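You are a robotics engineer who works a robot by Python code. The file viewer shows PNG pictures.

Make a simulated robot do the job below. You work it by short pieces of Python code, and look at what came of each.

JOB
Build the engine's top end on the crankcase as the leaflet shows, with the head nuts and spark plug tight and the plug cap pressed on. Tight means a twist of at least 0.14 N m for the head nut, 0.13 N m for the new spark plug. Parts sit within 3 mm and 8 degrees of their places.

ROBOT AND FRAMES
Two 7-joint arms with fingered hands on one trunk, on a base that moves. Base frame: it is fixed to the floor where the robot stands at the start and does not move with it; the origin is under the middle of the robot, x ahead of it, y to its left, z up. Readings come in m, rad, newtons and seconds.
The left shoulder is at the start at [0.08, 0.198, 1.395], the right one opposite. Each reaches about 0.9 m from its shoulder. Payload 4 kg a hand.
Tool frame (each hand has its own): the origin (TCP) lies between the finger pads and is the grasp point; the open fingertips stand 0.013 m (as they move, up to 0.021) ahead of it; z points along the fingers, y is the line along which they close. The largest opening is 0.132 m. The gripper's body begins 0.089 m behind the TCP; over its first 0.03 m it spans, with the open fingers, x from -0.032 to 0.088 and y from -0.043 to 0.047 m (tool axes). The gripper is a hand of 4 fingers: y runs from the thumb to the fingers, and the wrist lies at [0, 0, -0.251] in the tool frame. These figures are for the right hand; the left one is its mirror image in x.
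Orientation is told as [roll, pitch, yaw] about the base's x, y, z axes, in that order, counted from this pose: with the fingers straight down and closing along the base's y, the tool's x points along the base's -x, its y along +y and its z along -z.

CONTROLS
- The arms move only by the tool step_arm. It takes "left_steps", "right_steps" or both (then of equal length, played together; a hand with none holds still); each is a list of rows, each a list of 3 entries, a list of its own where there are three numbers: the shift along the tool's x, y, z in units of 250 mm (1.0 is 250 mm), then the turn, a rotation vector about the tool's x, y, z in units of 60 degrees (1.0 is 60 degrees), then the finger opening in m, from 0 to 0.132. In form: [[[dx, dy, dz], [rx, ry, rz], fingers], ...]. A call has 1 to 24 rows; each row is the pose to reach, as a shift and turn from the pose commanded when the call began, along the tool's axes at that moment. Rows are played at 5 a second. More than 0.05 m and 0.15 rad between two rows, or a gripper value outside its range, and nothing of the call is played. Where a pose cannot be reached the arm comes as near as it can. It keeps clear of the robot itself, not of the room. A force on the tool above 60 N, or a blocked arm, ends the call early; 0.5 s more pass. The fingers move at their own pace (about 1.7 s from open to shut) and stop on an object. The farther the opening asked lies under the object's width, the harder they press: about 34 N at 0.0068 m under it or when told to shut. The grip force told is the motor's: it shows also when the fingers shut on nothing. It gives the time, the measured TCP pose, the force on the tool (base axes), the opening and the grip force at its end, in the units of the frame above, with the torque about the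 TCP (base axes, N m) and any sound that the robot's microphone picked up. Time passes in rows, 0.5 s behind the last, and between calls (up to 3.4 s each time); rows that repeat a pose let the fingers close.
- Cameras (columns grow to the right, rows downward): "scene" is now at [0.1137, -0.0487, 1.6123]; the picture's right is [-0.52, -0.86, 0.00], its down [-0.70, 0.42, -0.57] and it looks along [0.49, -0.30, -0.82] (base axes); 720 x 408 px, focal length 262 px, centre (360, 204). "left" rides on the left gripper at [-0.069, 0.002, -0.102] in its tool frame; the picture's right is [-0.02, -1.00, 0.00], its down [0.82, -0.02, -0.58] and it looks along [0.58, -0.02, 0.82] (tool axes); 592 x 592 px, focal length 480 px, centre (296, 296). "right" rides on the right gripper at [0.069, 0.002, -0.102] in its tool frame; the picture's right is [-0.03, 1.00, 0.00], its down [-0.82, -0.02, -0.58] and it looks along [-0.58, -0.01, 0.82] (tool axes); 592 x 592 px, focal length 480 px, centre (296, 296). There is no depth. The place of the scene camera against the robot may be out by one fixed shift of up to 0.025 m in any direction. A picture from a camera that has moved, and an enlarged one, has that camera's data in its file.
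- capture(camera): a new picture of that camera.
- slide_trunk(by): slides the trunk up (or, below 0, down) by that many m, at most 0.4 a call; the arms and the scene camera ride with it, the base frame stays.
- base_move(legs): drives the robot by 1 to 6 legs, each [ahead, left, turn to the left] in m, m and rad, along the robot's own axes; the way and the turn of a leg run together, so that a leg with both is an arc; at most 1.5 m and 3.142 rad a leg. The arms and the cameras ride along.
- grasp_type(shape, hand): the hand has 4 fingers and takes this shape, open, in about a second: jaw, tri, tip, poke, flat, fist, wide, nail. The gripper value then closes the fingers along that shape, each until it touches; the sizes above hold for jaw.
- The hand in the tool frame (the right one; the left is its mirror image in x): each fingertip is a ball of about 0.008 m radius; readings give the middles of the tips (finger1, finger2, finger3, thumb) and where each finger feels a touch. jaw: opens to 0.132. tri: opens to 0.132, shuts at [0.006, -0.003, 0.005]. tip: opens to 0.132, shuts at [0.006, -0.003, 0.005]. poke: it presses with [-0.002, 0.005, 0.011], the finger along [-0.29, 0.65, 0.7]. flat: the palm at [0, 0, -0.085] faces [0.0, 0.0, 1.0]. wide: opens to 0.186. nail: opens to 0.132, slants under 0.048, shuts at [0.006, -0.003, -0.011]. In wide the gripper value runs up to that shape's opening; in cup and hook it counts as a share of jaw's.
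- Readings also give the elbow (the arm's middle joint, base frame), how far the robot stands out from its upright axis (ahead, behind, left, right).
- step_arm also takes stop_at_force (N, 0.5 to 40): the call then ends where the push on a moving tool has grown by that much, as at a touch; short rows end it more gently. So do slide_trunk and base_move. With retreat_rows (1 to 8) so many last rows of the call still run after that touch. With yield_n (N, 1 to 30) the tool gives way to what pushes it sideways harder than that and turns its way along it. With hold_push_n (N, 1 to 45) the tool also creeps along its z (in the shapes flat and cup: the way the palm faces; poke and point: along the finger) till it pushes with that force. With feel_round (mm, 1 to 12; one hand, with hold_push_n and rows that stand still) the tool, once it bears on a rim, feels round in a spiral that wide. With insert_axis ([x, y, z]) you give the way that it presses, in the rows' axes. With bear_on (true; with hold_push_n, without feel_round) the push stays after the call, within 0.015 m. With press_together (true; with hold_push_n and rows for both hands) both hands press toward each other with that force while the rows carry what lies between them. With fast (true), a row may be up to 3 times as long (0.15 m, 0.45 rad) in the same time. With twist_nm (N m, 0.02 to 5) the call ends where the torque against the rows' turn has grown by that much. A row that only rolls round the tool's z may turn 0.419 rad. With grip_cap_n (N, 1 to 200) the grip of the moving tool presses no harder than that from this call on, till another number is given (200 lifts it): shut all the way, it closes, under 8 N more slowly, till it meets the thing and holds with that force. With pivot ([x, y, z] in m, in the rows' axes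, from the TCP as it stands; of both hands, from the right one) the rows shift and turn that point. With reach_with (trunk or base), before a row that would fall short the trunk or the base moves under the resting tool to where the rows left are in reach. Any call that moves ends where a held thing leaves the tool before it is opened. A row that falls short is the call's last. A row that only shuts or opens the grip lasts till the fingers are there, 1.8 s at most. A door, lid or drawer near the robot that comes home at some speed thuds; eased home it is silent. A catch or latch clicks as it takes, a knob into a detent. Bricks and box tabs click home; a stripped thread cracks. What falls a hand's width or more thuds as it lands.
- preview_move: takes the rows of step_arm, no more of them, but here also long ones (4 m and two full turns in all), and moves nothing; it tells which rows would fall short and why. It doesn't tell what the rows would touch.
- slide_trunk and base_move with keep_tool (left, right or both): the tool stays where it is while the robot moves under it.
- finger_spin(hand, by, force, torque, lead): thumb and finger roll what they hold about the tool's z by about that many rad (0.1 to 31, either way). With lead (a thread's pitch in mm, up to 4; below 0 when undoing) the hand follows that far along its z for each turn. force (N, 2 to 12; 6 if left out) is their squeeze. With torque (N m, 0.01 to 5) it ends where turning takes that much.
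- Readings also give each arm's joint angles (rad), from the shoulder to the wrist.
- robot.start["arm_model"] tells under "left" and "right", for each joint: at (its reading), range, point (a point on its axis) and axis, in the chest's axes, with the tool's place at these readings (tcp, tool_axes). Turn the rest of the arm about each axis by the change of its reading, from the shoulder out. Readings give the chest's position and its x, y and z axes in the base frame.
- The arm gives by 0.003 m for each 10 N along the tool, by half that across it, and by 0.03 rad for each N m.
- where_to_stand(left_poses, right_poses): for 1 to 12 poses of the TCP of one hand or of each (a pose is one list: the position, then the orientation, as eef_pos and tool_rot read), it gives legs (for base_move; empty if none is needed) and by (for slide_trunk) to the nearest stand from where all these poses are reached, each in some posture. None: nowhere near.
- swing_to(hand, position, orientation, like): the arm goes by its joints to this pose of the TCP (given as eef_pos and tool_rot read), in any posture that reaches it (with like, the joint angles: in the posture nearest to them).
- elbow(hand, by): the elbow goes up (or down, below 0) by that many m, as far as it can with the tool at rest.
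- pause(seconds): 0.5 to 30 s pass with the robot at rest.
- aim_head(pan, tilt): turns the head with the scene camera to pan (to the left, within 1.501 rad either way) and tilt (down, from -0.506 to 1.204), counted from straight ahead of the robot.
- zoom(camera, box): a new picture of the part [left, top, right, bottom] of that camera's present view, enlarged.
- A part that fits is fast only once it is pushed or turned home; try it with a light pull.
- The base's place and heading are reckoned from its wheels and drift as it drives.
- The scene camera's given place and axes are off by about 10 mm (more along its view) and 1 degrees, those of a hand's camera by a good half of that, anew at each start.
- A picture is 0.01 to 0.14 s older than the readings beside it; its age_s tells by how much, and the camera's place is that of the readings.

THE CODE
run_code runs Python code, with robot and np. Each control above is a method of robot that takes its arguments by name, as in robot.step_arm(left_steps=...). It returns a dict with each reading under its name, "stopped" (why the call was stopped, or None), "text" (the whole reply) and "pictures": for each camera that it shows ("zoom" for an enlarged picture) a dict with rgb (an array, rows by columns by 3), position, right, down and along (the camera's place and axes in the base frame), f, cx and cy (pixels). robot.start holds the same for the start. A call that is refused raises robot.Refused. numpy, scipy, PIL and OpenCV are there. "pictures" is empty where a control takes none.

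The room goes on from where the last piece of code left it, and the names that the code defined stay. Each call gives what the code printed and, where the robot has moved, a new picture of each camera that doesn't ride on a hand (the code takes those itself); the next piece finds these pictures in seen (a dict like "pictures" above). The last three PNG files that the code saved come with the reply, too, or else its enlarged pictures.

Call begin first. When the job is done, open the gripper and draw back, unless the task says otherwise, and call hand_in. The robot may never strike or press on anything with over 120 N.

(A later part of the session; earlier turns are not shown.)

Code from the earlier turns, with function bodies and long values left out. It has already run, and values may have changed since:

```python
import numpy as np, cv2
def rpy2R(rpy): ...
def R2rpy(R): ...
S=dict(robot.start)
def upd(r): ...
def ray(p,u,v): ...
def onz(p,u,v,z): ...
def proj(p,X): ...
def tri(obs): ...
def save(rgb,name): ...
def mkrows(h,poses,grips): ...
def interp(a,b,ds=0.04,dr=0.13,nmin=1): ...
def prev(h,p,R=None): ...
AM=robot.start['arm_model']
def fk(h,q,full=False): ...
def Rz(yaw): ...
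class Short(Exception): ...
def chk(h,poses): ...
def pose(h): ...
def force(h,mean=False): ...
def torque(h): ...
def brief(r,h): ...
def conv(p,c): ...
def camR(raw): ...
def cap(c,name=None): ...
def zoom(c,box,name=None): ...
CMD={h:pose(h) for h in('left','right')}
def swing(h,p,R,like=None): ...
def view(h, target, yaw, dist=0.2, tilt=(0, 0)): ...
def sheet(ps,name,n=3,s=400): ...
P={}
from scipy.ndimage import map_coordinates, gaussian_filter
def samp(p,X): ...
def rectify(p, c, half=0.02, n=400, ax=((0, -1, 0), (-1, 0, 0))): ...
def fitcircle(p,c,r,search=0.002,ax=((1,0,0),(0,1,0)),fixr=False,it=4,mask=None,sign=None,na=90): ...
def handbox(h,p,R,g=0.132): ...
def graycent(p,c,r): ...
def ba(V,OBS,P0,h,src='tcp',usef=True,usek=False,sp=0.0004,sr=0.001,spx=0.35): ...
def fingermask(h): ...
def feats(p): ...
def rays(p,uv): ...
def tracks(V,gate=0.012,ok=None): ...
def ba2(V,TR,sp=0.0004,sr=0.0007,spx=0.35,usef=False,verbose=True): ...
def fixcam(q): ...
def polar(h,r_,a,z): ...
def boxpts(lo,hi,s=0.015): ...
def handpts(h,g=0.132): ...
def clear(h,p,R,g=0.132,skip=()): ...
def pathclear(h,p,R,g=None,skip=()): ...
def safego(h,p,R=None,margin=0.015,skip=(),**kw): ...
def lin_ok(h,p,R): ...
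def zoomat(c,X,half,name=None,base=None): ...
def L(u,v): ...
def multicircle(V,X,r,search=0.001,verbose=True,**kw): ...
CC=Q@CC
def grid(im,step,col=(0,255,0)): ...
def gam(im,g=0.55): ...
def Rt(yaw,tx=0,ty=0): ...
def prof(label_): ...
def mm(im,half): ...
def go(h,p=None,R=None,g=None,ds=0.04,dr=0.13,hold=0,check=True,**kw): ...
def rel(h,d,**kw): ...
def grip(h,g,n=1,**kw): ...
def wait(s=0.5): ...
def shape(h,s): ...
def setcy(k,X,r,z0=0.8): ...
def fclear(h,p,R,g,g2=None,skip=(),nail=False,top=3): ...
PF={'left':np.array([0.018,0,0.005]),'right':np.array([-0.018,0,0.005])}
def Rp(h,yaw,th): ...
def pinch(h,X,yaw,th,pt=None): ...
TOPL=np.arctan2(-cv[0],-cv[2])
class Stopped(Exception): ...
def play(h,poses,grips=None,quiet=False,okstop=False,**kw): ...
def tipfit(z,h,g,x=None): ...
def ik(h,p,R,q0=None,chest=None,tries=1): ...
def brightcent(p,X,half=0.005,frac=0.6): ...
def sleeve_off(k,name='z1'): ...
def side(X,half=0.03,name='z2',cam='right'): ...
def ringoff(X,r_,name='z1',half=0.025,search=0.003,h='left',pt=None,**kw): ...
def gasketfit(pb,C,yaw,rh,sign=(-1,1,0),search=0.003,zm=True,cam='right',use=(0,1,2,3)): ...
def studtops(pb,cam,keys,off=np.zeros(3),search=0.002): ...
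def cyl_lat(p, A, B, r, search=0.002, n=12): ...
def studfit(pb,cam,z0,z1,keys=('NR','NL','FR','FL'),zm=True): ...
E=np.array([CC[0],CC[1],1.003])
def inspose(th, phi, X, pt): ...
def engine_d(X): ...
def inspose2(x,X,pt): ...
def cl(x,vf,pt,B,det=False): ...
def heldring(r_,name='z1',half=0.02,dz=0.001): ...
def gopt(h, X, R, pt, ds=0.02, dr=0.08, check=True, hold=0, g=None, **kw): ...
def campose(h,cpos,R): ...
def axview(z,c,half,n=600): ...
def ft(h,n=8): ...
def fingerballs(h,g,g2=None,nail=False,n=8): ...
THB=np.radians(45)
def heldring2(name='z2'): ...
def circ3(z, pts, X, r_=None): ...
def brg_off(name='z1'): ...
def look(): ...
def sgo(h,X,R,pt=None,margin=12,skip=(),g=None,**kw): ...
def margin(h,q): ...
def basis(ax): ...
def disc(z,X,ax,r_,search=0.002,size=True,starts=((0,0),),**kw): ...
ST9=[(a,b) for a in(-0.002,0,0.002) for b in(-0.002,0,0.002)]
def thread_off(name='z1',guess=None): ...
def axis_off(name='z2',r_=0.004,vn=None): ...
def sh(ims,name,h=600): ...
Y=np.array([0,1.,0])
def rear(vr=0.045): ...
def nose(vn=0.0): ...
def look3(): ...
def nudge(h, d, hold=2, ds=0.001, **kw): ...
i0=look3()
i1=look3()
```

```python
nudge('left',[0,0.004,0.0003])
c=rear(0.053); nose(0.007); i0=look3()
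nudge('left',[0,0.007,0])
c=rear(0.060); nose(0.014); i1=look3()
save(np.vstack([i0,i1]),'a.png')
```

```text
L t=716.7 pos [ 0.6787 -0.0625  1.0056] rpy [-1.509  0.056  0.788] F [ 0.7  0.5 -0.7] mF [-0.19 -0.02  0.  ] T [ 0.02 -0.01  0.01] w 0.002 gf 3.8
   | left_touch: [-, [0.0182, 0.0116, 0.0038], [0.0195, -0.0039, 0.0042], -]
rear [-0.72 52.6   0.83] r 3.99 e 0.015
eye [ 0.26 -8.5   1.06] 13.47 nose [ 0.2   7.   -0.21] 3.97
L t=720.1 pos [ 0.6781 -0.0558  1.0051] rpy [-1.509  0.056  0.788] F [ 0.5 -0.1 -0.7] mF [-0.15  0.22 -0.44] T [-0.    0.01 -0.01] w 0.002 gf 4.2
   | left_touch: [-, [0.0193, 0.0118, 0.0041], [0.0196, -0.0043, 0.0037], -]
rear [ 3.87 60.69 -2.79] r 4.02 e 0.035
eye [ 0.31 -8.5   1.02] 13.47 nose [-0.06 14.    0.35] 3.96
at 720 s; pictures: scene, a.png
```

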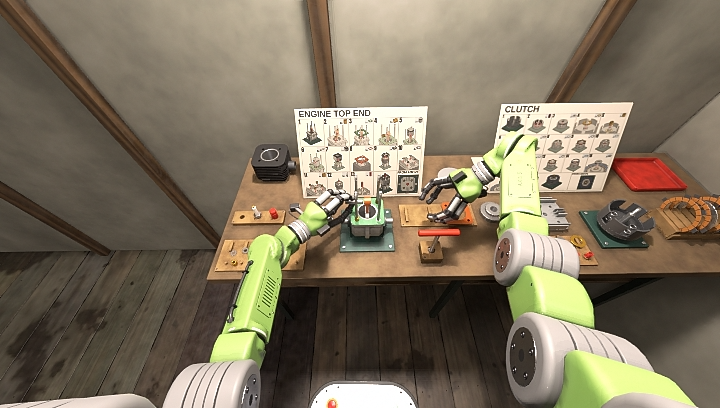

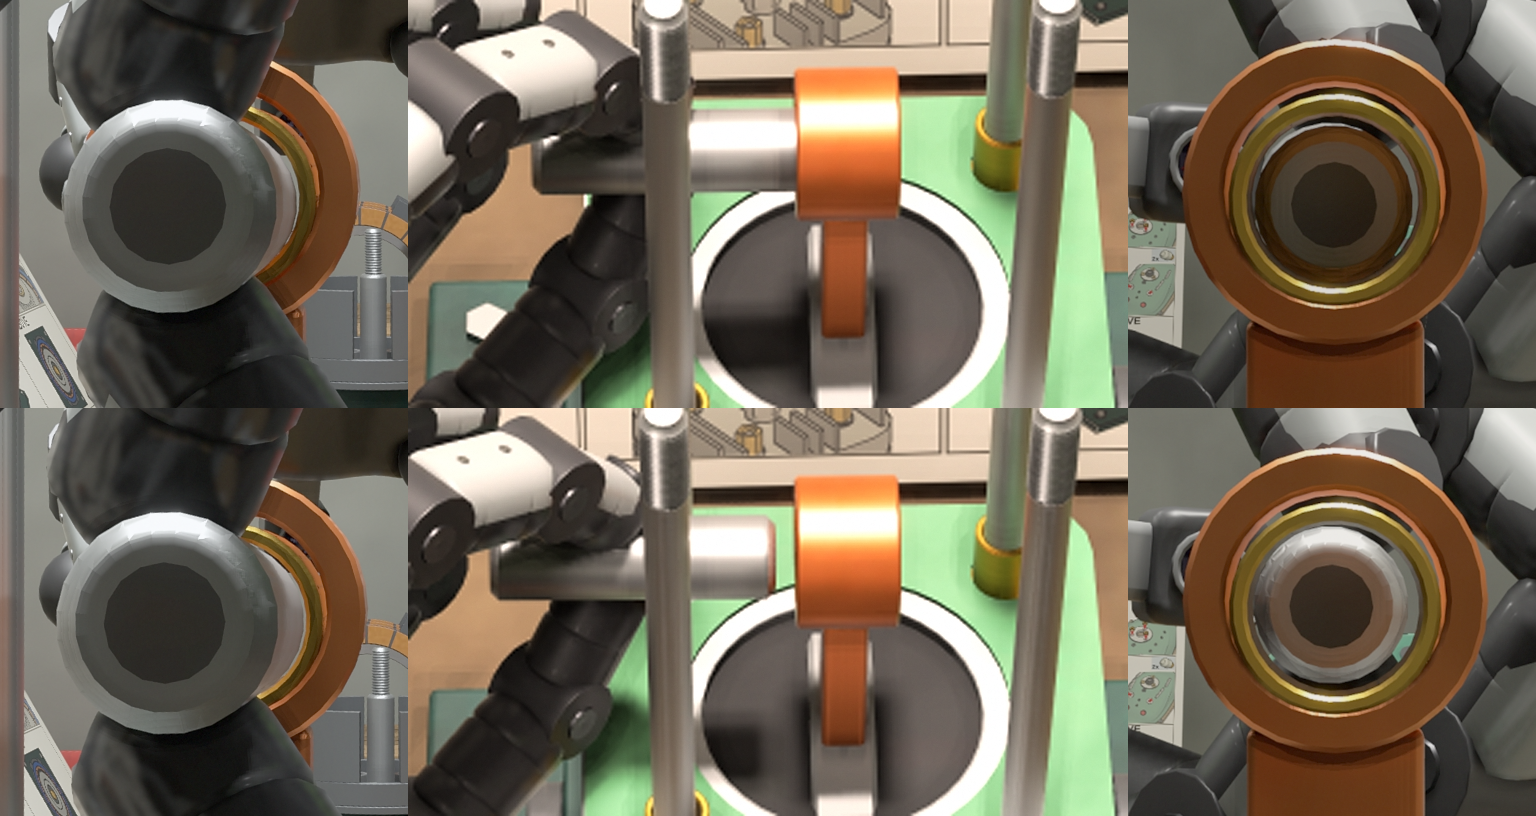

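```python
pb=cap('left'); tp,tR=pb['tool']; z=zoomat('left',E+[0,0.06,0],0.016,None,pb)
c,r_,e=disc(z,E+[-0.0008,0.060,0.0],Y,0.004,0.0015,size=True,starts=ST9); print(((c-E)*1e3).round(2),r_,e)
REAR=tR.T@(c-tp)
nz=E+np.array([-0.00037+0.0001,0.0135,-0.00067+0.0006])   # nose in the left camera's frame (approx.)
PFR=tR.T@(nz-tp); PAX=(PFR-REAR)/np.linalg.norm(PFR-REAR); print('REAR',REAR*1e3,'PFR',PFR*1e3,'PAX',PAX,np.linalg.norm(PFR-REAR))
print(Rp('left',-np.pi/2,THB).T@[0,0,-1])
print(S['left_joint angles'])
nudge('left',[0,0.03,0.002],ds=0.005,hold=0)
z=zoom('scene',[335,185,395,221],'a')
```

```text
[-1.27 59.11  0.25] 0.003970334501445025 1.526643916974286e-05
REAR [ 6.6255  2.8567 -8.9651] PFR [38.1651  2.928  23.9926] PAX [0.6914 0.0016 0.7225] 0.045617583163093826
[0.7071 0.     0.7071]
[0.091, -0.553, 1.358, 0.492, 2.002, -0.998, 1.578]
L t=722.0 pos [ 0.6786 -0.0257  1.0076] rpy [-1.509  0.056  0.788] F [-0.2 -0.4  0. ]  T [-0.02 -0.03 -0.03] w 0.002 gf 4.7
   | left_touch: [-, [0.019, 0.0104, 0.004], [0.0184, -0.0037, 0.0039], -]
at 722 s; pictures: scene, a.png
```

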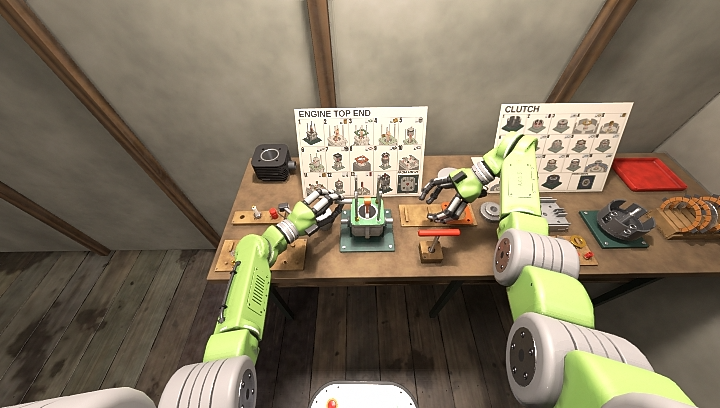

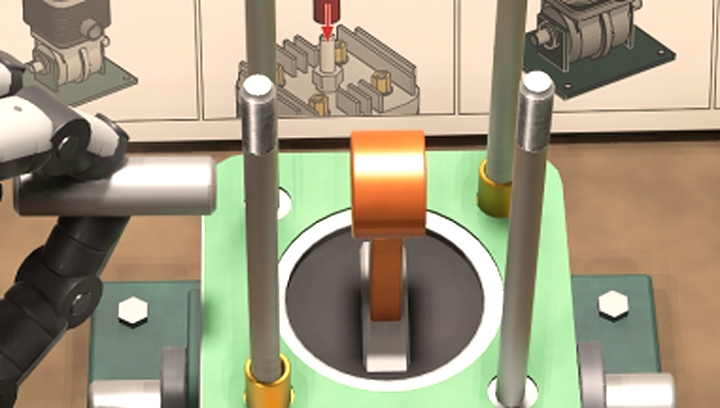

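```python
tl,Rl=pose('left')
sgo('left',tl+[0,0.06,0.05],Rl,margin=3)
RH=np.array([0.720,0.3004,0.863])
TH2=np.arctan2(PAX[0],PAX[2]); print(np.degrees(TH2))
for yaw in np.arange(-3.2,0.6,0.3):
    R=Rp('left',yaw,TH2); p=RH+[0,0,-0.0105]-R@PFR
    e,q=ik('left',p,R,tries=3)
    print('%.1f'%yaw,'%.4f'%e,q.round(2),fclear('left',p,R,0.025,0.025))
```

```text
L t=723.0 pos [0.6799 0.0358 1.0575] rpy [-1.507  0.056  0.788] F [ 0.4 -0.1 -0.8]  T [ 0.04 -0.03 -0.01] w 0.002 gf 5.2
   | left_touch: [-, [0.0187, 0.011, 0.004], [0.0187, -0.0038, 0.0039], -]
43.740372279569655
-3.2 0.5902 [ 0.29  1.21 -0.21  0.33  0.35 -1.82 -1.34] [(1.6, 'plugtip'), (4.3, 'plughex'), (7.4, 'rack')]
-2.9 0.6225 [ 0.36  1.22 -0.21  0.33  0.52 -1.84 -1.08] [(0.0, 'plugtip'), (7.4, 'rack'), (10.6, 'plughex')]
-2.6 0.6124 [ 0.42  1.22 -0.21  0.33  0.7  -1.84 -0.82] [(1.8, 'plugtip'), (7.4, 'rack'), (18.0, 'plughex')]
-2.3 0.5608 [ 0.49  1.2  -0.21  0.33  0.85 -1.82 -0.58] [(6.8, 'plugtip'), (7.4, 'rack'), (16.7, 'plughex')]
-2.0 0.4726 [ 0.54  1.18 -0.21  0.33  0.99 -1.79 -0.36] [(7.4, 'rack'), (8.1, 'plugtip'), (15.5, 'plughex')]
-1.7 0.3545 [ 0.59  1.16 -0.21  0.33  1.1  -1.74 -0.17] [(7.4, 'rack'), (13.9, 'plugtip'), (18.6, 'plughex')]
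-1.4 0.2138 [ 0.62  1.13 -0.21  0.33  1.18 -1.69 -0.01] [(7.4, 'rack'), (15.1, 'plugtip'), (19.2, 'plughex')]
-1.1 0.0566 [ 0.64  1.1  -0.21  0.33  1.25 -1.63  0.15] [(6.0, 'plugtip'), (7.4, 'rack'), (14.8, 'plughex')]
-0.8 0.0002 [ 0.65  0.56  0.46  0.34  1.25 -1.56  0.43] [(4.5, 'plugtip'), (7.4, 'rack'), (14.8, 'plughex')]
-0.5 0.0001 [ 0.61  0.23  0.81  0.41  1.11 -1.34  0.65] [(4.2, 'plugtip'), (7.4, 'rack'), (13.5, 'plughex')]
-0.2 0.0000 [ 0.55 -0.    1.01  0.46  0.89 -1.09  0.92] [(-0.5, 'plugtip'), (5.5, 'plughex'), (7.4, 'rack')]
0.1 0.0001 [ 0.45 -0.14  1.12  0.49  0.55 -0.88  1.33] [(-1.1, 'plugtip'), (0.5, 'plughex'), (7.4, 'rack')]
0.4 0.0001 [ 0.34 -0.15  1.08  0.57  0.13 -0.86  1.93] [(-8.8, 'plugtip'), (1.5, 'plughex'), (7.4, 'rack')]
at 723 s; pictures: scene
```

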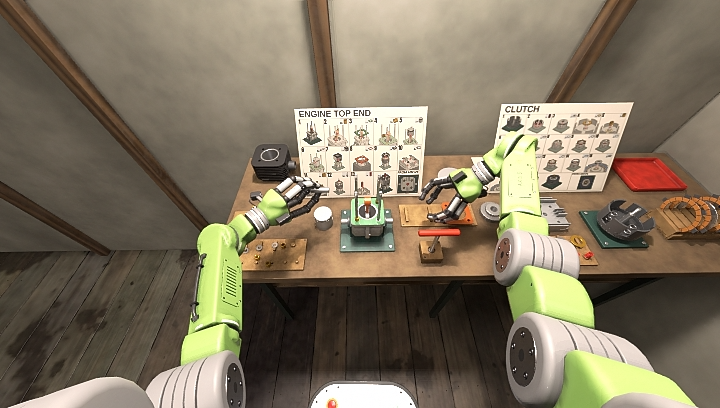

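```python
print(S['chest position'],S['trunk travel left (down, up)'])
for yaw in np.arange(-1.5,-0.5,0.1):
    R=Rp('left',yaw,TH2); p=RH+[0,0,-0.006]-R@PFR
    e,q=ik('left',p,R,tries=3); e2,q2=ik('left',p+[0,0,0.03],R,tries=3)
    print('%.1f'%yaw,'%.4f %.4f'%(e,e2),q.round(2),fclear('left',p,R,0.021,0.021),fclear('left',p,R,0.011,0.0))
```

```text
[0.0514, -0.105, 1.3735] [-0.782, 0.058]
-1.5 0.2557 0.2113 [ 0.61  1.14 -0.21  0.33  1.17 -1.72 -0.05] [(11.9, 'rack'), (17.8, 'plugtip'), (24.2, 'plughex')] [(11.9, 'rack'), (12.5, 'plugtip'), (21.6, 'plughex')]
-1.4 0.2066 0.1611 [ 0.62  1.13 -0.21  0.33  1.19 -1.7   0.  ] [(11.9, 'rack'), (14.0, 'plugtip'), (22.2, 'plughex')] [(11.0, 'plugtip'), (11.9, 'rack'), (20.9, 'plughex')]
-1.3 0.1556 0.1092 [ 0.63  1.13 -0.21  0.33  1.22 -1.68  0.06] [(10.7, 'plugtip'), (11.9, 'rack'), (20.7, 'plughex')] [(10.4, 'plugtip'), (11.9, 'rack'), (20.6, 'plughex')]
-1.2 0.1030 0.0556 [ 0.64  1.12 -0.21  0.33  1.24 -1.66  0.11] [(8.0, 'plugtip'), (11.9, 'rack'), (19.7, 'plughex')] [(10.8, 'plugtip'), (11.9, 'rack'), (20.7, 'plughex')]
-1.1 0.0489 0.0021 [ 0.64  1.11 -0.21  0.33  1.26 -1.64  0.16] [(6.5, 'plugtip'), (11.9, 'rack'), (19.2, 'plughex')] [(11.1, 'plugtip'), (11.9, 'rack'), (21.1, 'plughex')]
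-1.0 0.0009 0.0003 [ 0.65  0.97 -0.03  0.32  1.28 -1.65  0.25] [(5.8, 'plugtip'), (11.9, 'rack'), (19.0, 'plughex')] [(11.9, 'rack'), (12.0, 'plugtip'), (21.9, 'plughex')]
-0.9 0.0002 0.0002 [ 0.65  0.71  0.31  0.32  1.27 -1.63  0.36] [(5.5, 'plugtip'), (11.9, 'rack'), (19.1, 'plughex')] [(11.9, 'rack'), (13.4, 'plugtip'), (23.2, 'plughex')]
-0.8 0.0001 0.0001 [ 0.65  0.55  0.49  0.34  1.25 -1.57  0.45] [(6.1, 'plugtip'), (11.9, 'rack'), (19.6, 'plughex')] [(11.9, 'rack'), (14.3, 'plugtip'), (23.2, 'plughex')]
-0.7 0.0001 0.0001 [ 0.64  0.42  0.62  0.36  1.21 -1.51  0.52] [(6.5, 'plugtip'), (11.9, 'rack'), (19.1, 'plughex')] [(11.9, 'rack'), (14.8, 'plugtip'), (21.9, 'plughex')]
-0.6 0.0001 0.0001 [ 0.63  0.31  0.73  0.39  1.17 -1.43  0.59] [(6.4, 'plugtip'), (11.9, 'rack'), (17.4, 'plughex')] [(11.9, 'rack'), (14.0, 'plugtip'), (20.3, 'plughex')]
at 723 s; pictures: none, as the robot has not moved
```

```python
RPIN=Rp('left',-0.75,TH2)
sgo('left',np.array([0.68,0.20,1.01]),RPIN,PFR,margin=20)
print(S['left_joint angles'])
sgo('left',RH+[-0.012,0.02,0.07],RPIN,PFR,margin=15,hold=2)
pb=cap('left','a'); z=zoomat('left',RH,0.025,'b',pb)
```

```text
L t=726.5 pos [0.6853 0.1909 1.0525] rpy [ 0.005 -0.767 -0.753] F [-0.2 -0.1 -1. ]  T [ 0.   -0.02  0.01] w 0.0018 gf 4.8
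   | left_touch: [-, [0.0189, 0.0098, 0.0048], [0.0196, -0.0034, 0.0039], -]
[0.513, -0.152, 1.351, 0.674, 1.318, -1.89, 1.054]
L t=728.2 pos [0.7134 0.3107 0.977 ] rpy [ 0.001 -0.765 -0.75 ] F [-1.1 -0.2 -0.8] mF [ 0.63  0.72 -0.97] T [-0.03 -0.01 -0.02] w 0.0018 gf 4.5
   | left_touch: [-, [0.0186, 0.0101, 0.0039], [0.0186, -0.004, 0.0046], -]
at 728 s; pictures: scene, a.png, b.png
```

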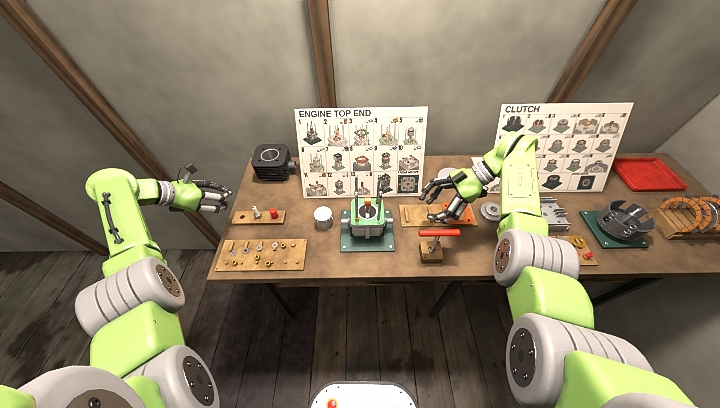

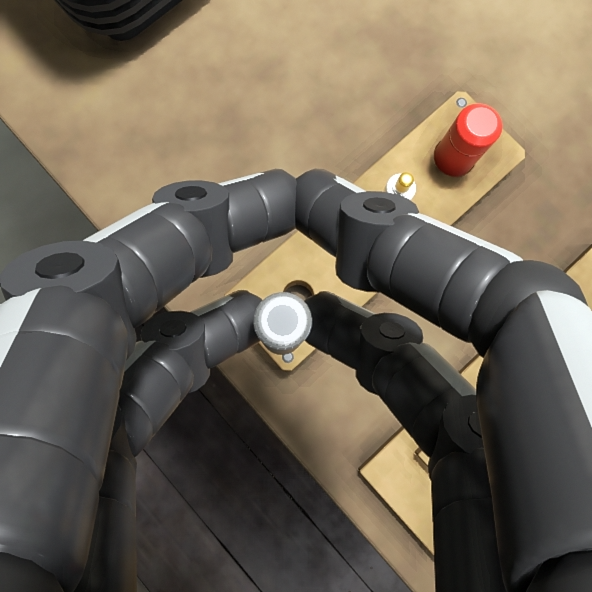

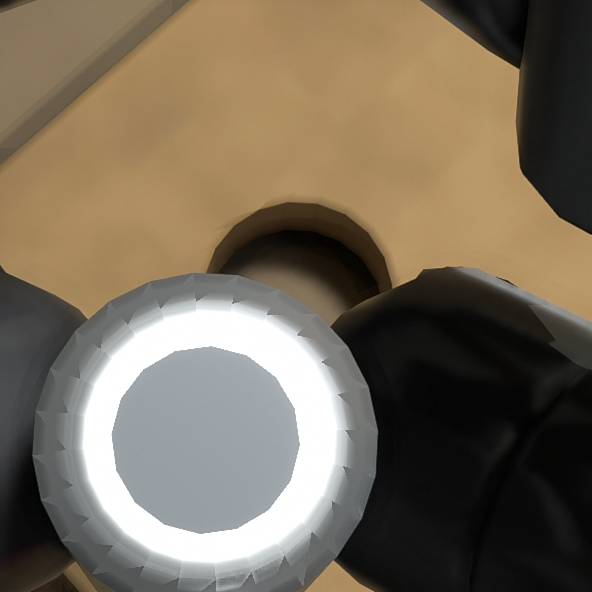

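```python
up=-np.array(z['down']); a0=np.arctan2(up[1],up[0])
c,r_,e=fitcircle(z,RH,0.008,0.0015,mask=lambda t:np.cos(t-a0)>0.2,sign=(1,1,1),na=180); print(c,r_,e)
HOLE=c.copy()
def pinrear(h='left'):
    pb=cap(h); tp,tR=pb['tool']; zz=zoomat(h,tp+tR@REAR,0.014,'b',pb)
    c,r_,e=disc(zz,tp+tR@REAR,tR@PAX,0.004,0.0015,size=True,starts=ST9); x=tR.T@(c-tp); print('rear in tool',(x*1e3).round(2),'was',(REAR*1e3).round(2),'r %.2f e %.3f'%(r_*1e3,e*1e3)); return x
x=pinrear()
```

```text
[0.72   0.3003 0.863 ] 0.007923518253697217 2.17151335424378e-05
rear in tool [ 7.6   2.7  -8.73] was [ 6.63  2.86 -8.97] r 3.97 e 0.017
at 728 s; pictures: b.png
```

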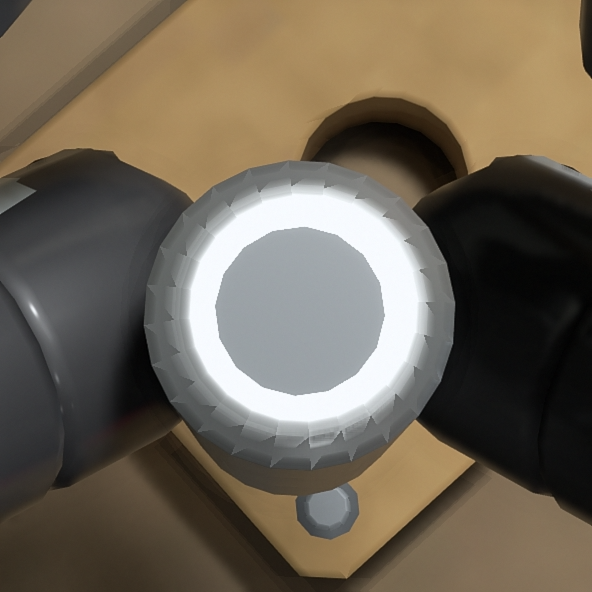

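```python
def pinnose(x,h='left',L=0.046):
    pb=cap(h); tp,tR=pb['tool']; zz=zoomat(h,tp+tR@x,0.014,None,pb)
    X=tp+tR@(x+PAX*(L-0.0015)); ax=tR@PAX; dn=np.array(zz['down']); a1=dn-ax*(dn@ax); a1/=np.linalg.norm(a1); a2=np.cross(ax,a1)
    c,r_,e=fitcircle(zz,X,0.0075,0.0015,ax=(a1,a2),mask=lambda t:np.cos(t)>0.6,fixr=True,na=240)
    n=tR.T@(c-tp); a=(n-x)/np.linalg.norm(n-x); print('nose',((x+a*L)*1e3).round(2),'axis',a.round(3),'e %.3f'%(e*1e3)); return x+a*L,a
n_,a_=pinnose(x); print(PFR*1e3)
```

```text
nose [39.52  3.68 24.38] axis [0.694 0.021 0.72 ] e 0.020
[38.1651  2.928  23.9926]
at 728 s; pictures: 1576_zoom.png
```

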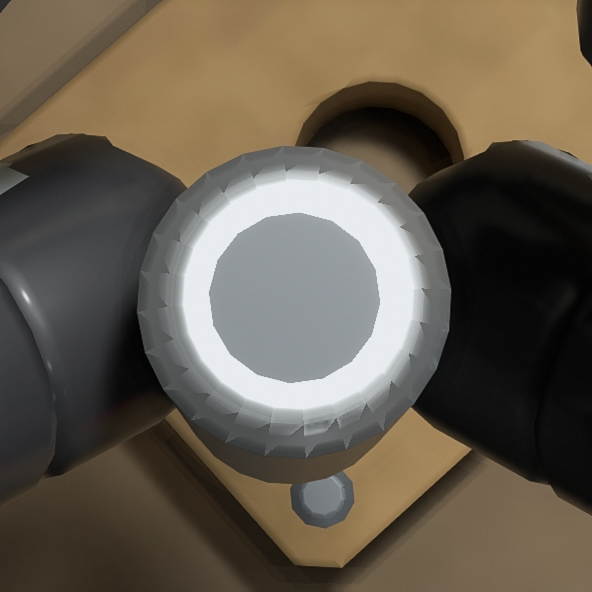

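```python
REAR,PFR,PAX=x,n_,a_
pb=cap('left'); zz=zoomat('left',P['s4'],0.012,None,pb); s4,r4,e4=fitcircle(zz,P['s4'],0.0031,0.001); print(s4,r4,e4)
HS=HOLE-s4
sgo('left',HOLE+[0,0,0.025],RPIN,PFR,margin=8)
sgo('left',HOLE+[0,0,0.004],RPIN,PFR,margin=8,ds=0.006,hold=2)
pb=cap('left','a'); tp,tR=pb['tool']; print((tp+tR@PFR-HOLE)*1e3)
zz=zoomat('left',P['s4'],0.012,'b',pb); s4b,r4b,e4=fitcircle(zz,s4,r4,0.0015); print(s4b,r4b,e4,(tp+tR@PFR-(s4b+HS))*1e3)
```

```text
[0.701  0.3245 0.8635] 0.002895402163008154 1.5291476182286236e-05
L t=729.7 pos [0.7268 0.2886 0.9325] rpy [-0.01  -0.76  -0.743] F [ 0.7 -0.3 -0.1]  T [ 0.    0.   -0.03] w 0.0018 gf 4.3
   | left_touch: [-, [0.019, 0.0104, 0.0042], [0.0194, -0.004, 0.0047], -]
L t=731.4 pos [0.7259 0.2897 0.913 ] rpy [-0.001 -0.765 -0.75 ] F [ 0.3  0.6 -0.2] mF [ 0.12 -0.06 -0.55] T [-0.03  0.   -0.02] w 0.0018 gf 4.2
   | left_touch: [-, [0.0189, 0.0097, 0.0037], [0.019, -0.0044, 0.0038], -]
[0.0805 0.2061 5.2882]
[0.7009 0.3247 0.8635] 0.0029108759792269316 3.0583099480984894e-05 [ 0.2433 -0.0706  5.2882]
at 731 s; pictures: scene, a.png, b.png
```

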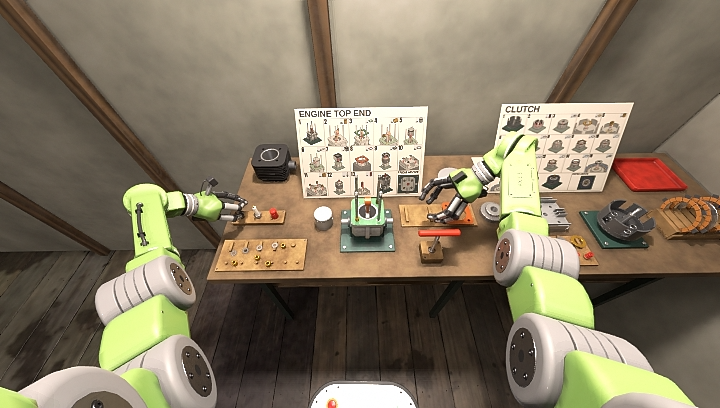

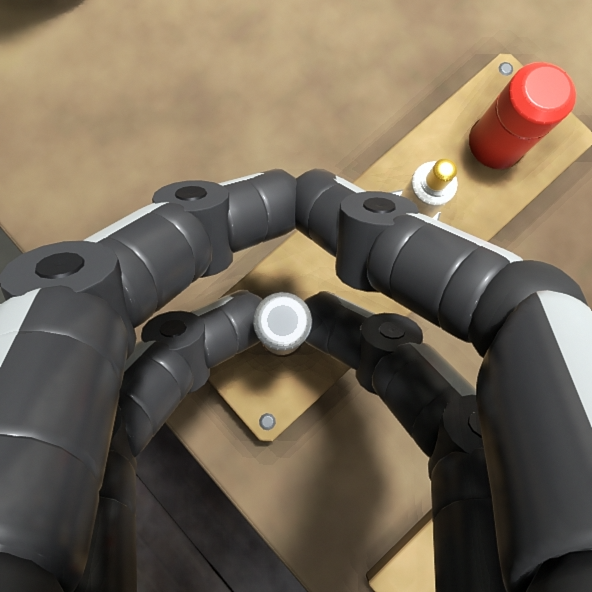

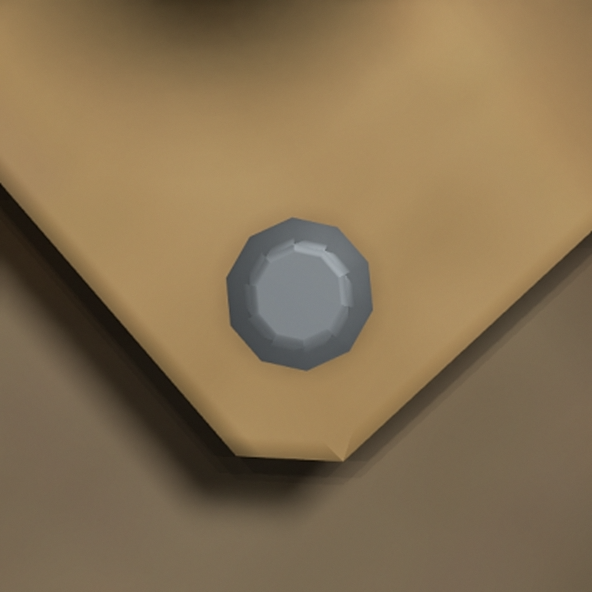

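```python
r=nudge('left',[0,0,-0.013],ds=0.0015,hold=2,stop_at_force=2.5)
tl,Rl=pose('left'); print((tl+Rl@PFR-HOLE)*1e3, r['stopped'])
x=pinrear(); print(tl+Rl@x)
```

```text
L t=733.8 pos [0.7259 0.2906 0.8996] rpy [-0.001 -0.765 -0.75 ] F [-0.7  0.  -0.4] mF [-0.03  0.21 -0.5 ] T [ 0.01 -0.04  0.  ] w 0.0018 gf 4.3
   | left_touch: [-, [0.0202, 0.0093, 0.0035], [0.0194, -0.0037, 0.0031], -]
[-0.1146  0.9718 -8.356 ] None
rear in tool [ 7.8   2.71 -8.68] was [ 7.6   2.7  -8.73] r 3.99 e 0.018
[0.7192 0.3005 0.9005]
at 734 s; pictures: scene, b.png
```

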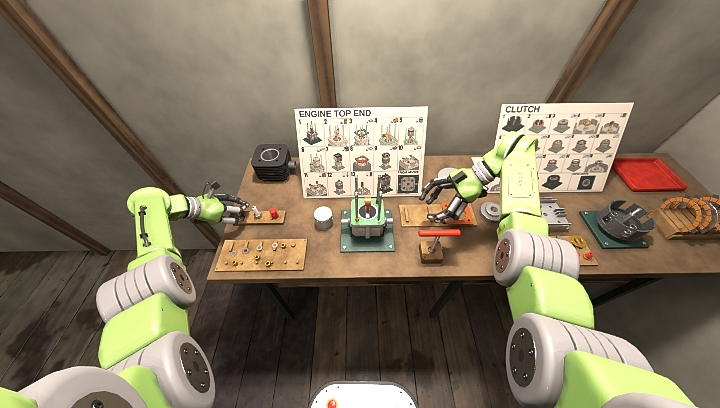

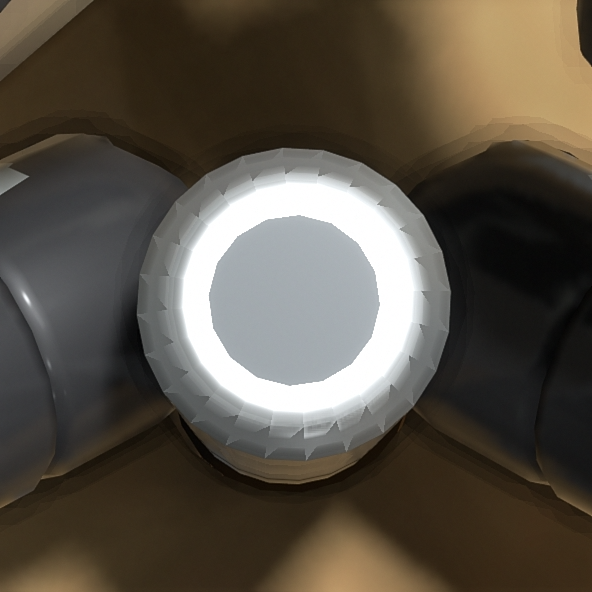

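```python
tl,Rl=pose('left'); print(fclear('left',tl,Rl,0.024,0.024))
r=play('left',[CMD['left']]*2,0.024)
r=nudge('left',(Rl@[0,0.002,0])+[0,0,0.004],ds=0.002,hold=0)
r=nudge('left',[0,0,0.05],ds=0.008,hold=1,stop_at_force=4)
pb=cap('left','a')
```

```text
[(5.0, 'plugtip'), (10.8, 'rack'), (18.4, 'plughex')]
L t=735.0 pos [0.7259 0.2906 0.8998] rpy [-0.001 -0.765 -0.75 ] F [-0.5  0.2  0.4] mF [ 0.15 -0.17 -0.06] T [ 0.02 -0.03  0.01] w 0.0243 gf 0.1
L t=735.9 pos [0.7265 0.2911 0.903 ] rpy [-0.001 -0.765 -0.75 ] F [-0.5  0.8 -0.4]  T [-0.01 -0.03  0.01] w 0.0243 gf 0.1
L t=738.3 pos [0.7257 0.2905 0.9555] rpy [-0.001 -0.765 -0.75 ] F [-0.  -0.3 -0.1]  T [-0.03  0.01 -0.01] w 0.0243 gf 0.0
at 738 s; pictures: scene, a.png
```

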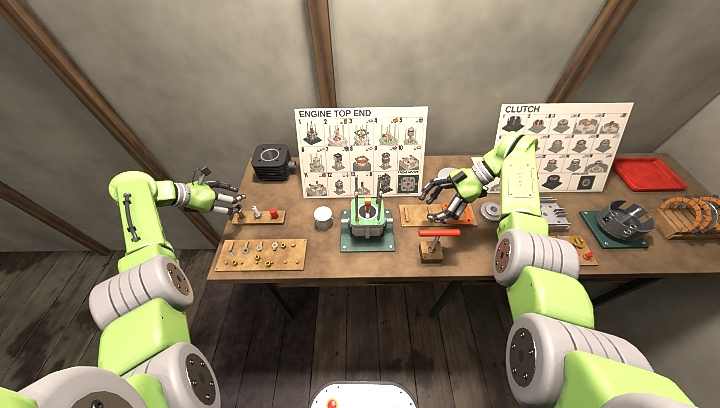

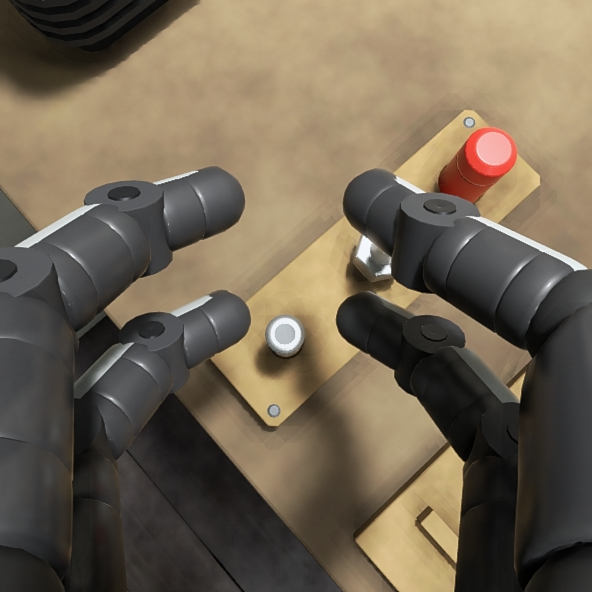

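```python
a=zoom('scene',[378,120,428,150]); b=zoom('scene',[298,146,352,176])
sh([a['rgb'],b['rgb']],'a',450)
PC=np.array([0.70,0.035,0.905])
R=Rz(np.pi*-0.5)
for yaw in (-1.57,-1.2,-0.8,0):
    R=Rp('left',yaw,0.0); p,_=view('left',PC,yaw,0.26)
    print(yaw,p,ik('left',p,R,tries=3)[0],fclear('left',p,R,0.13))
```

```text
-1.57 [ 0.702  -0.0468  1.0149] 2.9765542622428297e-05 [(4.3, 'stNL'), (24.9, 'stFL'), (32.5, 'stFR')]
-1.2 [ 0.7314 -0.0406  1.0149] 4.362745048334558e-05 [(1.7, 'stFL'), (12.4, 'rod'), (16.3, 'stNL')]
-0.8 [ 0.7584 -0.0224  1.0149] 7.424036009300185e-05 [(5.0, 'stFL'), (33.0, 'rod'), (43.9, 'stNL')]
0 [0.7818 0.0369 1.0149] 0.00013715189509228828 [(64.4, 'stFL'), (69.7, 'case'), (77.9, 'cyl')]
at 738 s; pictures: a.png
```

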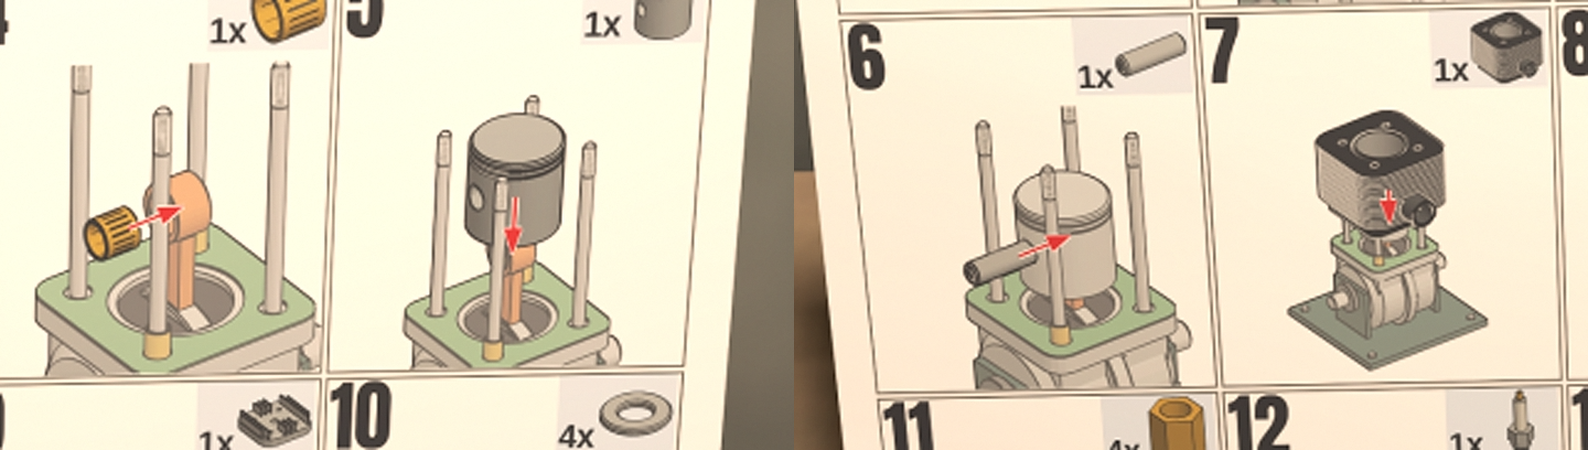

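```python
tl,Rl=pose('left')
sgo('left',tl+[-0.02,-0.02,0.07],Rl,margin=15)
R=Rp('left',-1.2,TOPL)
sgo('left',np.array([0.695,0.06,1.03]),R,PF['left'],margin=20,g=0.08,hold=2)
V1=cap('left'); Z1=zoomat('left',PC,0.045,'a',V1)
R=Rp('left',-np.pi/2,np.radians(80))
sgo('left',np.array([0.68,0.15,1.0]),R,margin=20,g=0.08,hold=2)
V2=cap('left','c'); Z2=zoomat('left',PC-[0,0,0.025],0.045,'b',V2)
```

```text
L t=739.4 pos [0.7072 0.2708 1.0236] rpy [ 0.    -0.765 -0.75 ] F [-0.1 -0.1 -0.4]  T [-0.   -0.03  0.01] w 0.0244 gf 0.1
L t=742.3 pos [0.6972 0.0485 1.0429] rpy [ 0.004 -0.663 -1.198] F [ 0.5 -0.4 -1.3] mF [ 0.15 -0.26 -0.12] T [-0.01 -0.04 -0.05] w 0.0795 gf 0.1
Traceback (most recent call last):
  File "code145", line 8, in <module>
    sgo('left',np.array([0.68,0.15,1.0]),R,margin=20,g=0.08,hold=2)
    ~~~^^^^^^^^^^^^^^^^^^^^^^^^^^^^^^^^^^^^^^^^^^^^^^^^^^^^^^^^^^^^
  File "code107", line 7, in sgo
    return gopt(h,X,R,pt,g=g,**kw)
  File "code76", line 8, in gopt
    if check: chk(h,ps_)
              ~~~^^^^^^^
  File "code9", line 7, in chk
    if 'fall short' in t: raise Short(t.split('\n')[0])
                          ^^^^^^^^^^^^^^^^^^^^^^^^^^^^^
Short: left hand would fall short: row 7, 8 (row 7: the arm is stretched; short by 0.005 m and 0.035 rad; the last pose is in reach with the trunk moved by -0.1 m; with reach_with the robot looks for a place from which the rows are in reach)
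at 742 s; pictures: scene, a.png
```

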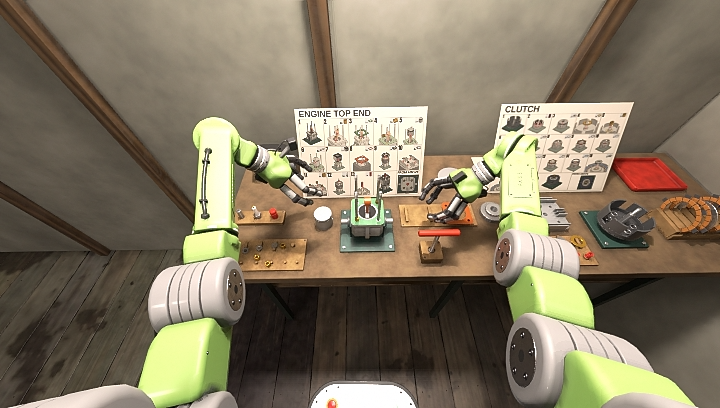

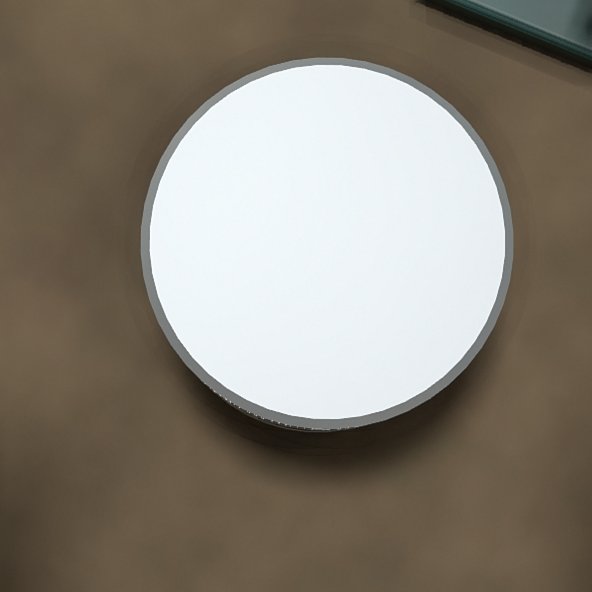

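```python
R=Rp('left',-1.15,np.radians(78))
sgo('left',np.array([0.65,0.14,1.0]),R,margin=20,g=0.08,hold=2)
V2=cap('left','c'); Z2=zoomat('left',PC-[0,0,0.025],0.05,'b',V2)
```

```text
L t=744.4 pos [0.6519 0.1429 1.0022] rpy [-0.003 -1.361 -1.144] F [-0.4  0.4  0.4] mF [ 0.09  0.38 -0.35] T [0.01 0.02 0.03] w 0.0795 gf 0.1
at 744 s; pictures: scene, c.png, b.png
```

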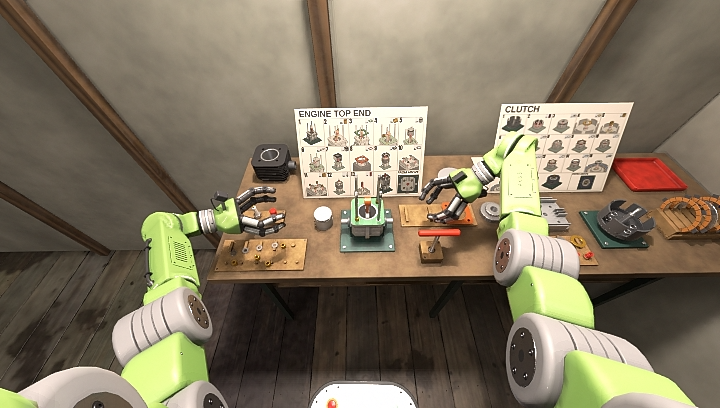

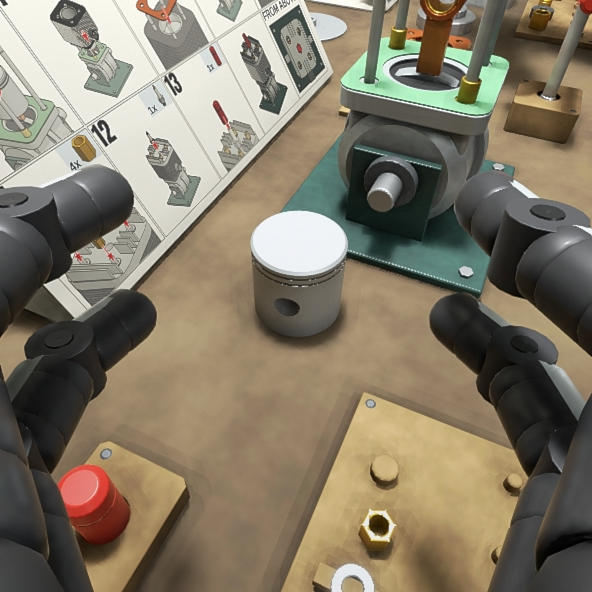

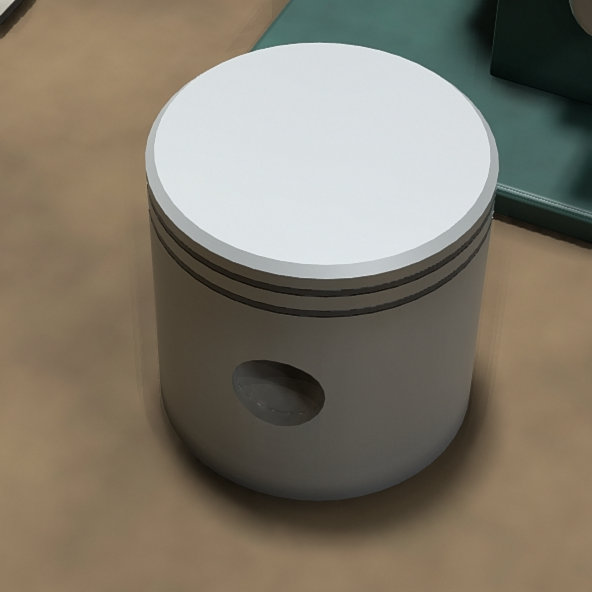

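```python
X,res=tri([(Z1,327,242),(Z2,322,150)]); print(X,res)
r0=178/Z1['f']*np.linalg.norm(X-Z1['position']); print(r0)
X=multicircle([Z1,Z2],X,r0,0.0008,sign=(-1,-1,-1))
c,rr,e=fitcircle(Z1,X-[0,0,0.0012],r0+0.0012,0.0006); print('outer',c,rr,e)
PT=X.copy(); RP=rr
# unroll the side
from scipy.ndimage import map_coordinates
az=np.radians(np.linspace(30,170,700)); zz=np.linspace(0.002,-0.062,640)
G=PT+np.stack([RP*np.cos(az)[None,:]+0*zz[:,None],RP*np.sin(az)[None,:]+0*zz[:,None],zz[:,None]+0*az[None,:]],2)
U=samp(Z2,G); save(grid(gam(U,0.6),50),'a.png')
```

```text
[0.699  0.0262 0.9062] [0.0006506047373207065, 0.0006506047373208318]
0.027070882445409575
[0.699  0.0261 0.9069] res [0.65 0.65] r [26.89 27.04] e [0.01 0.02]
outer [0.6984 0.0259 0.9057] 0.028344412441684775 9.595117507402509e-06
at 744 s; pictures: a.png
```

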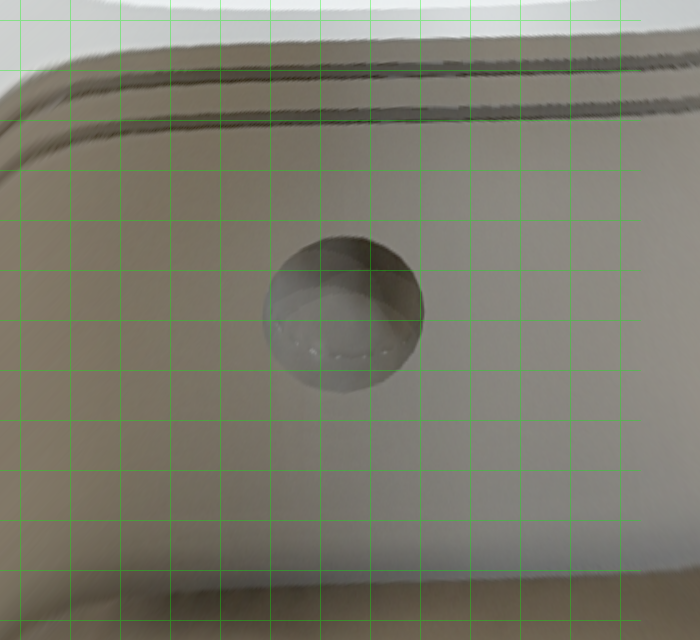

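```python
c2,r2,e2=fitcircle(Z2,PT,0.027,0.0015,sign=(-1,-1,-1)); print(c2,r2,e2)
RP=r2+0.0013
az=np.radians(np.linspace(30,170,700)); zz=np.linspace(0.002,-0.062,640)
G=c2+np.stack([RP*np.cos(az)[None,:]+0*zz[:,None],RP*np.sin(az)[None,:]+0*zz[:,None],zz[:,None]+0*az[None,:]],2)
U=samp(Z2,G); save(grid(gam(U,0.6),50),'a.png')
# left / right edges of the hole on its middle row
g=gaussian_filter(U.mean(2),1.5)
for row in (300,310,320):
    d=np.abs(np.gradient(g[row])); i=d[230:300].argmax()+230; j=d[390:460].argmax()+390; print(row,i,j,np.degrees(az[i]),np.degrees(az[j]),np.degrees(az[i]+az[j])/2)
d=np.abs(np.gradient(g[:,345])); i=d[200:260].argmax()+200; j=d[360:420].argmax()+360; k=d[540:620].argmax()+540; print(zz[i],zz[j],(zz[i]+zz[j])/2,zz[k])
```

```text
[0.6996 0.0264 0.9069] 0.02704477271153802 2.8074622246137756e-05
300 271 429 84.27753934191702 115.92274678111589 100.10014306151646
310 270 430 84.07725321888412 116.12303290414879 100.10014306151645
320 270 429 84.07725321888412 115.92274678111589 100.00000000000001
-0.02143661971830986 -0.03706103286384976 -0.02924882629107981 -0.05619092331768388
at 744 s; pictures: a.png
```

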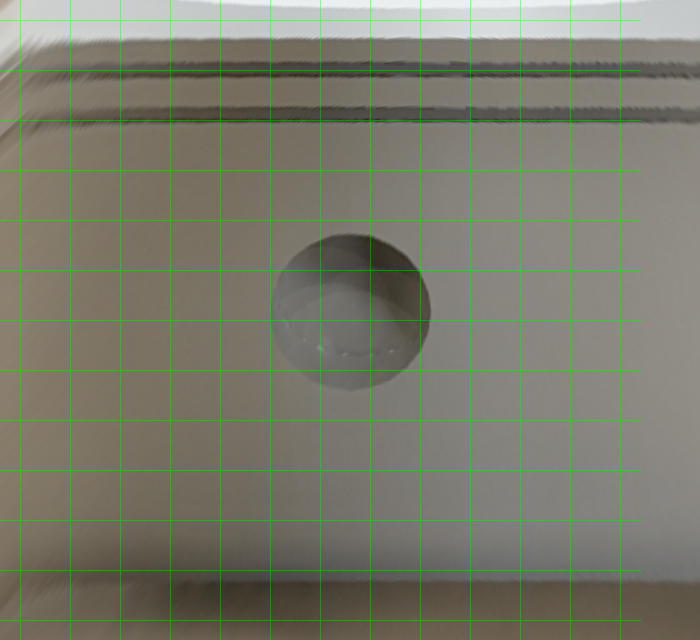

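```python
PT=np.array([0.6992,0.0262,0.907]); PYAW=np.radians(10.1)
for y in (-45,-135,-225):
    y=np.radians(y); Rg=Rz(y+PYAW); Rf=Rz(y)
    pg=PT+[0,0,-0.006]; pf=np.array([*CC[:2],1.032-0.006]); pu=pf+[0,0,0.115]
    o=[]
    q=None
    for p,R in((pg,Rg),(pu,Rf),(pf,Rf)):
        e,q=ik('left',p,R,q0=q,tries=4); o.append((round(e,4),q.round(2)))
    print(np.degrees(y),o,fclear('left',pg,Rg,0.066,skip=('piston',)),fclear('left',pf,Rf,0.044),fclear('left',pf,Rf,0.056))
print(S['left_joint angles'],AM['left']['range'])
```

```text
-45.0 [(np.float64(0.0001), array([-0.11,  0.43,  0.78,  0.34,  0.6 , -1.88,  1.7 ])), (np.float64(0.0), array([-0.37,  0.65,  1.21,  0.05,  0.97, -2.48,  2.15])), (np.float64(0.0), array([-0.37,  0.47,  1.05,  0.25,  0.79, -2.22,  1.98]))] [(-2.9, 'shaft'), (23.2, 'case'), (39.8, 'stFL')] [(5.5, 'stNR'), (5.8, 'stFL'), (12.9, 'rod')] [(5.8, 'stNR'), (5.9, 'stFL'), (17.4, 'rod')]
-135.0 [(np.float64(0.0), array([-0.11,  0.44,  0.66,  0.5 ,  0.64, -1.96,  0.17])), (np.float64(0.0), array([-0.37,  0.65,  1.21,  0.05,  0.97, -2.48,  0.58])), (np.float64(0.0), array([-0.37,  0.47,  1.05,  0.25,  0.79, -2.22,  0.4 ]))] [(12.0, 'shaft'), (31.9, 'stNL'), (38.9, 'case')] [(5.5, 'stNL'), (5.8, 'stFR'), (12.9, 'rod')] [(5.8, 'stNL'), (5.9, 'stFR'), (17.4, 'rod')]
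-225.0 [(np.float64(0.0001), array([-0.11,  0.47,  0.54,  0.63,  0.67, -2.02, -1.36])), (np.float64(0.0), array([-0.37,  0.65,  1.18,  0.11,  1.  , -2.52, -0.95])), (np.float64(0.0), array([-0.37,  0.47,  1.02,  0.31,  0.81, -2.25, -1.14]))] [(-5.2, 'shaft'), (23.2, 'case'), (39.8, 'stFL')] [(5.5, 'stFL'), (5.8, 'stNR'), (12.9, 'rod')] [(5.8, 'stFL'), (5.9, 'stNR'), (17.4, 'rod')]
[0.627, 0.084, 0.965, 0.316, 2.037, -2.084, 0.469] [[-1.8675, 1.8675], [-1.15192, 2.16421], [-0.45379, 1.65806], [0.03491, 2.56563], [-2.86234, 2.86234], [-2.86234, 2.86234], [-3.00197, 3.00197]]
at 744 s; pictures: none, as the robot has not moved
```

```python
YF=np.radians(-135); Rg=Rz(YF+PYAW)
sgo('left',np.array([0.68,0.09,1.03]),Rp('left',-1.5,0.6),margin=20,g=0.066)
sgo('left',PT+[0,0.0,0.06],Rg,margin=15,g=0.066,hold=2)
print(S['left_joint angles'])
sgo('left',PT+[0,0.0,0.022],Rg,margin=5,skip=('piston',),g=0.066,hold=2,ds=0.01)
pb=cap('left','a'); tp,tR=pb['tool']
c,rr,e=fitcircle(pb,PT,0.027,0.003,sign=(-1,-1,-1),fixr=True); c,rr,e=fitcircle(pb,c,0.027,0.001,sign=(-1,-1,-1)); print(c,rr,e,(c-tp)*1e3)
```

```text
L t=746.6 pos [0.6793 0.0892 1.0293] rpy [ 0.002 -0.602 -1.507] F [ 0.4 -0.1 -1.5]  T [0.03 0.03 0.02] w 0.0664 gf 0.2
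L t=749.0 pos [0.6995 0.0251 0.9666] rpy [-0.002  0.004 -2.18 ] F [0.4 0.2 0.1] mF [0.26 0.38 0.03] T [-0.03 -0.02 -0.03] w 0.0664 gf 0.1
[-0.112, 0.41, 0.81, 0.55, 0.777, -2.206, 0.319]
L t=750.2 pos [0.6982 0.0262 0.928 ] rpy [-0.001 -0.006 -2.181] F [-0.9 -0.3 -0.2] mF [ 0.37 -0.02 -0.11] T [-0.01  0.03 -0.01] w 0.0664 gf 0.0
[0.698  0.0244 0.907 ] 0.02736533878079344 3.350080990746629e-05 [ -0.208   -2.1531 -21.2656]
at 750 s; pictures: scene, a.png
```

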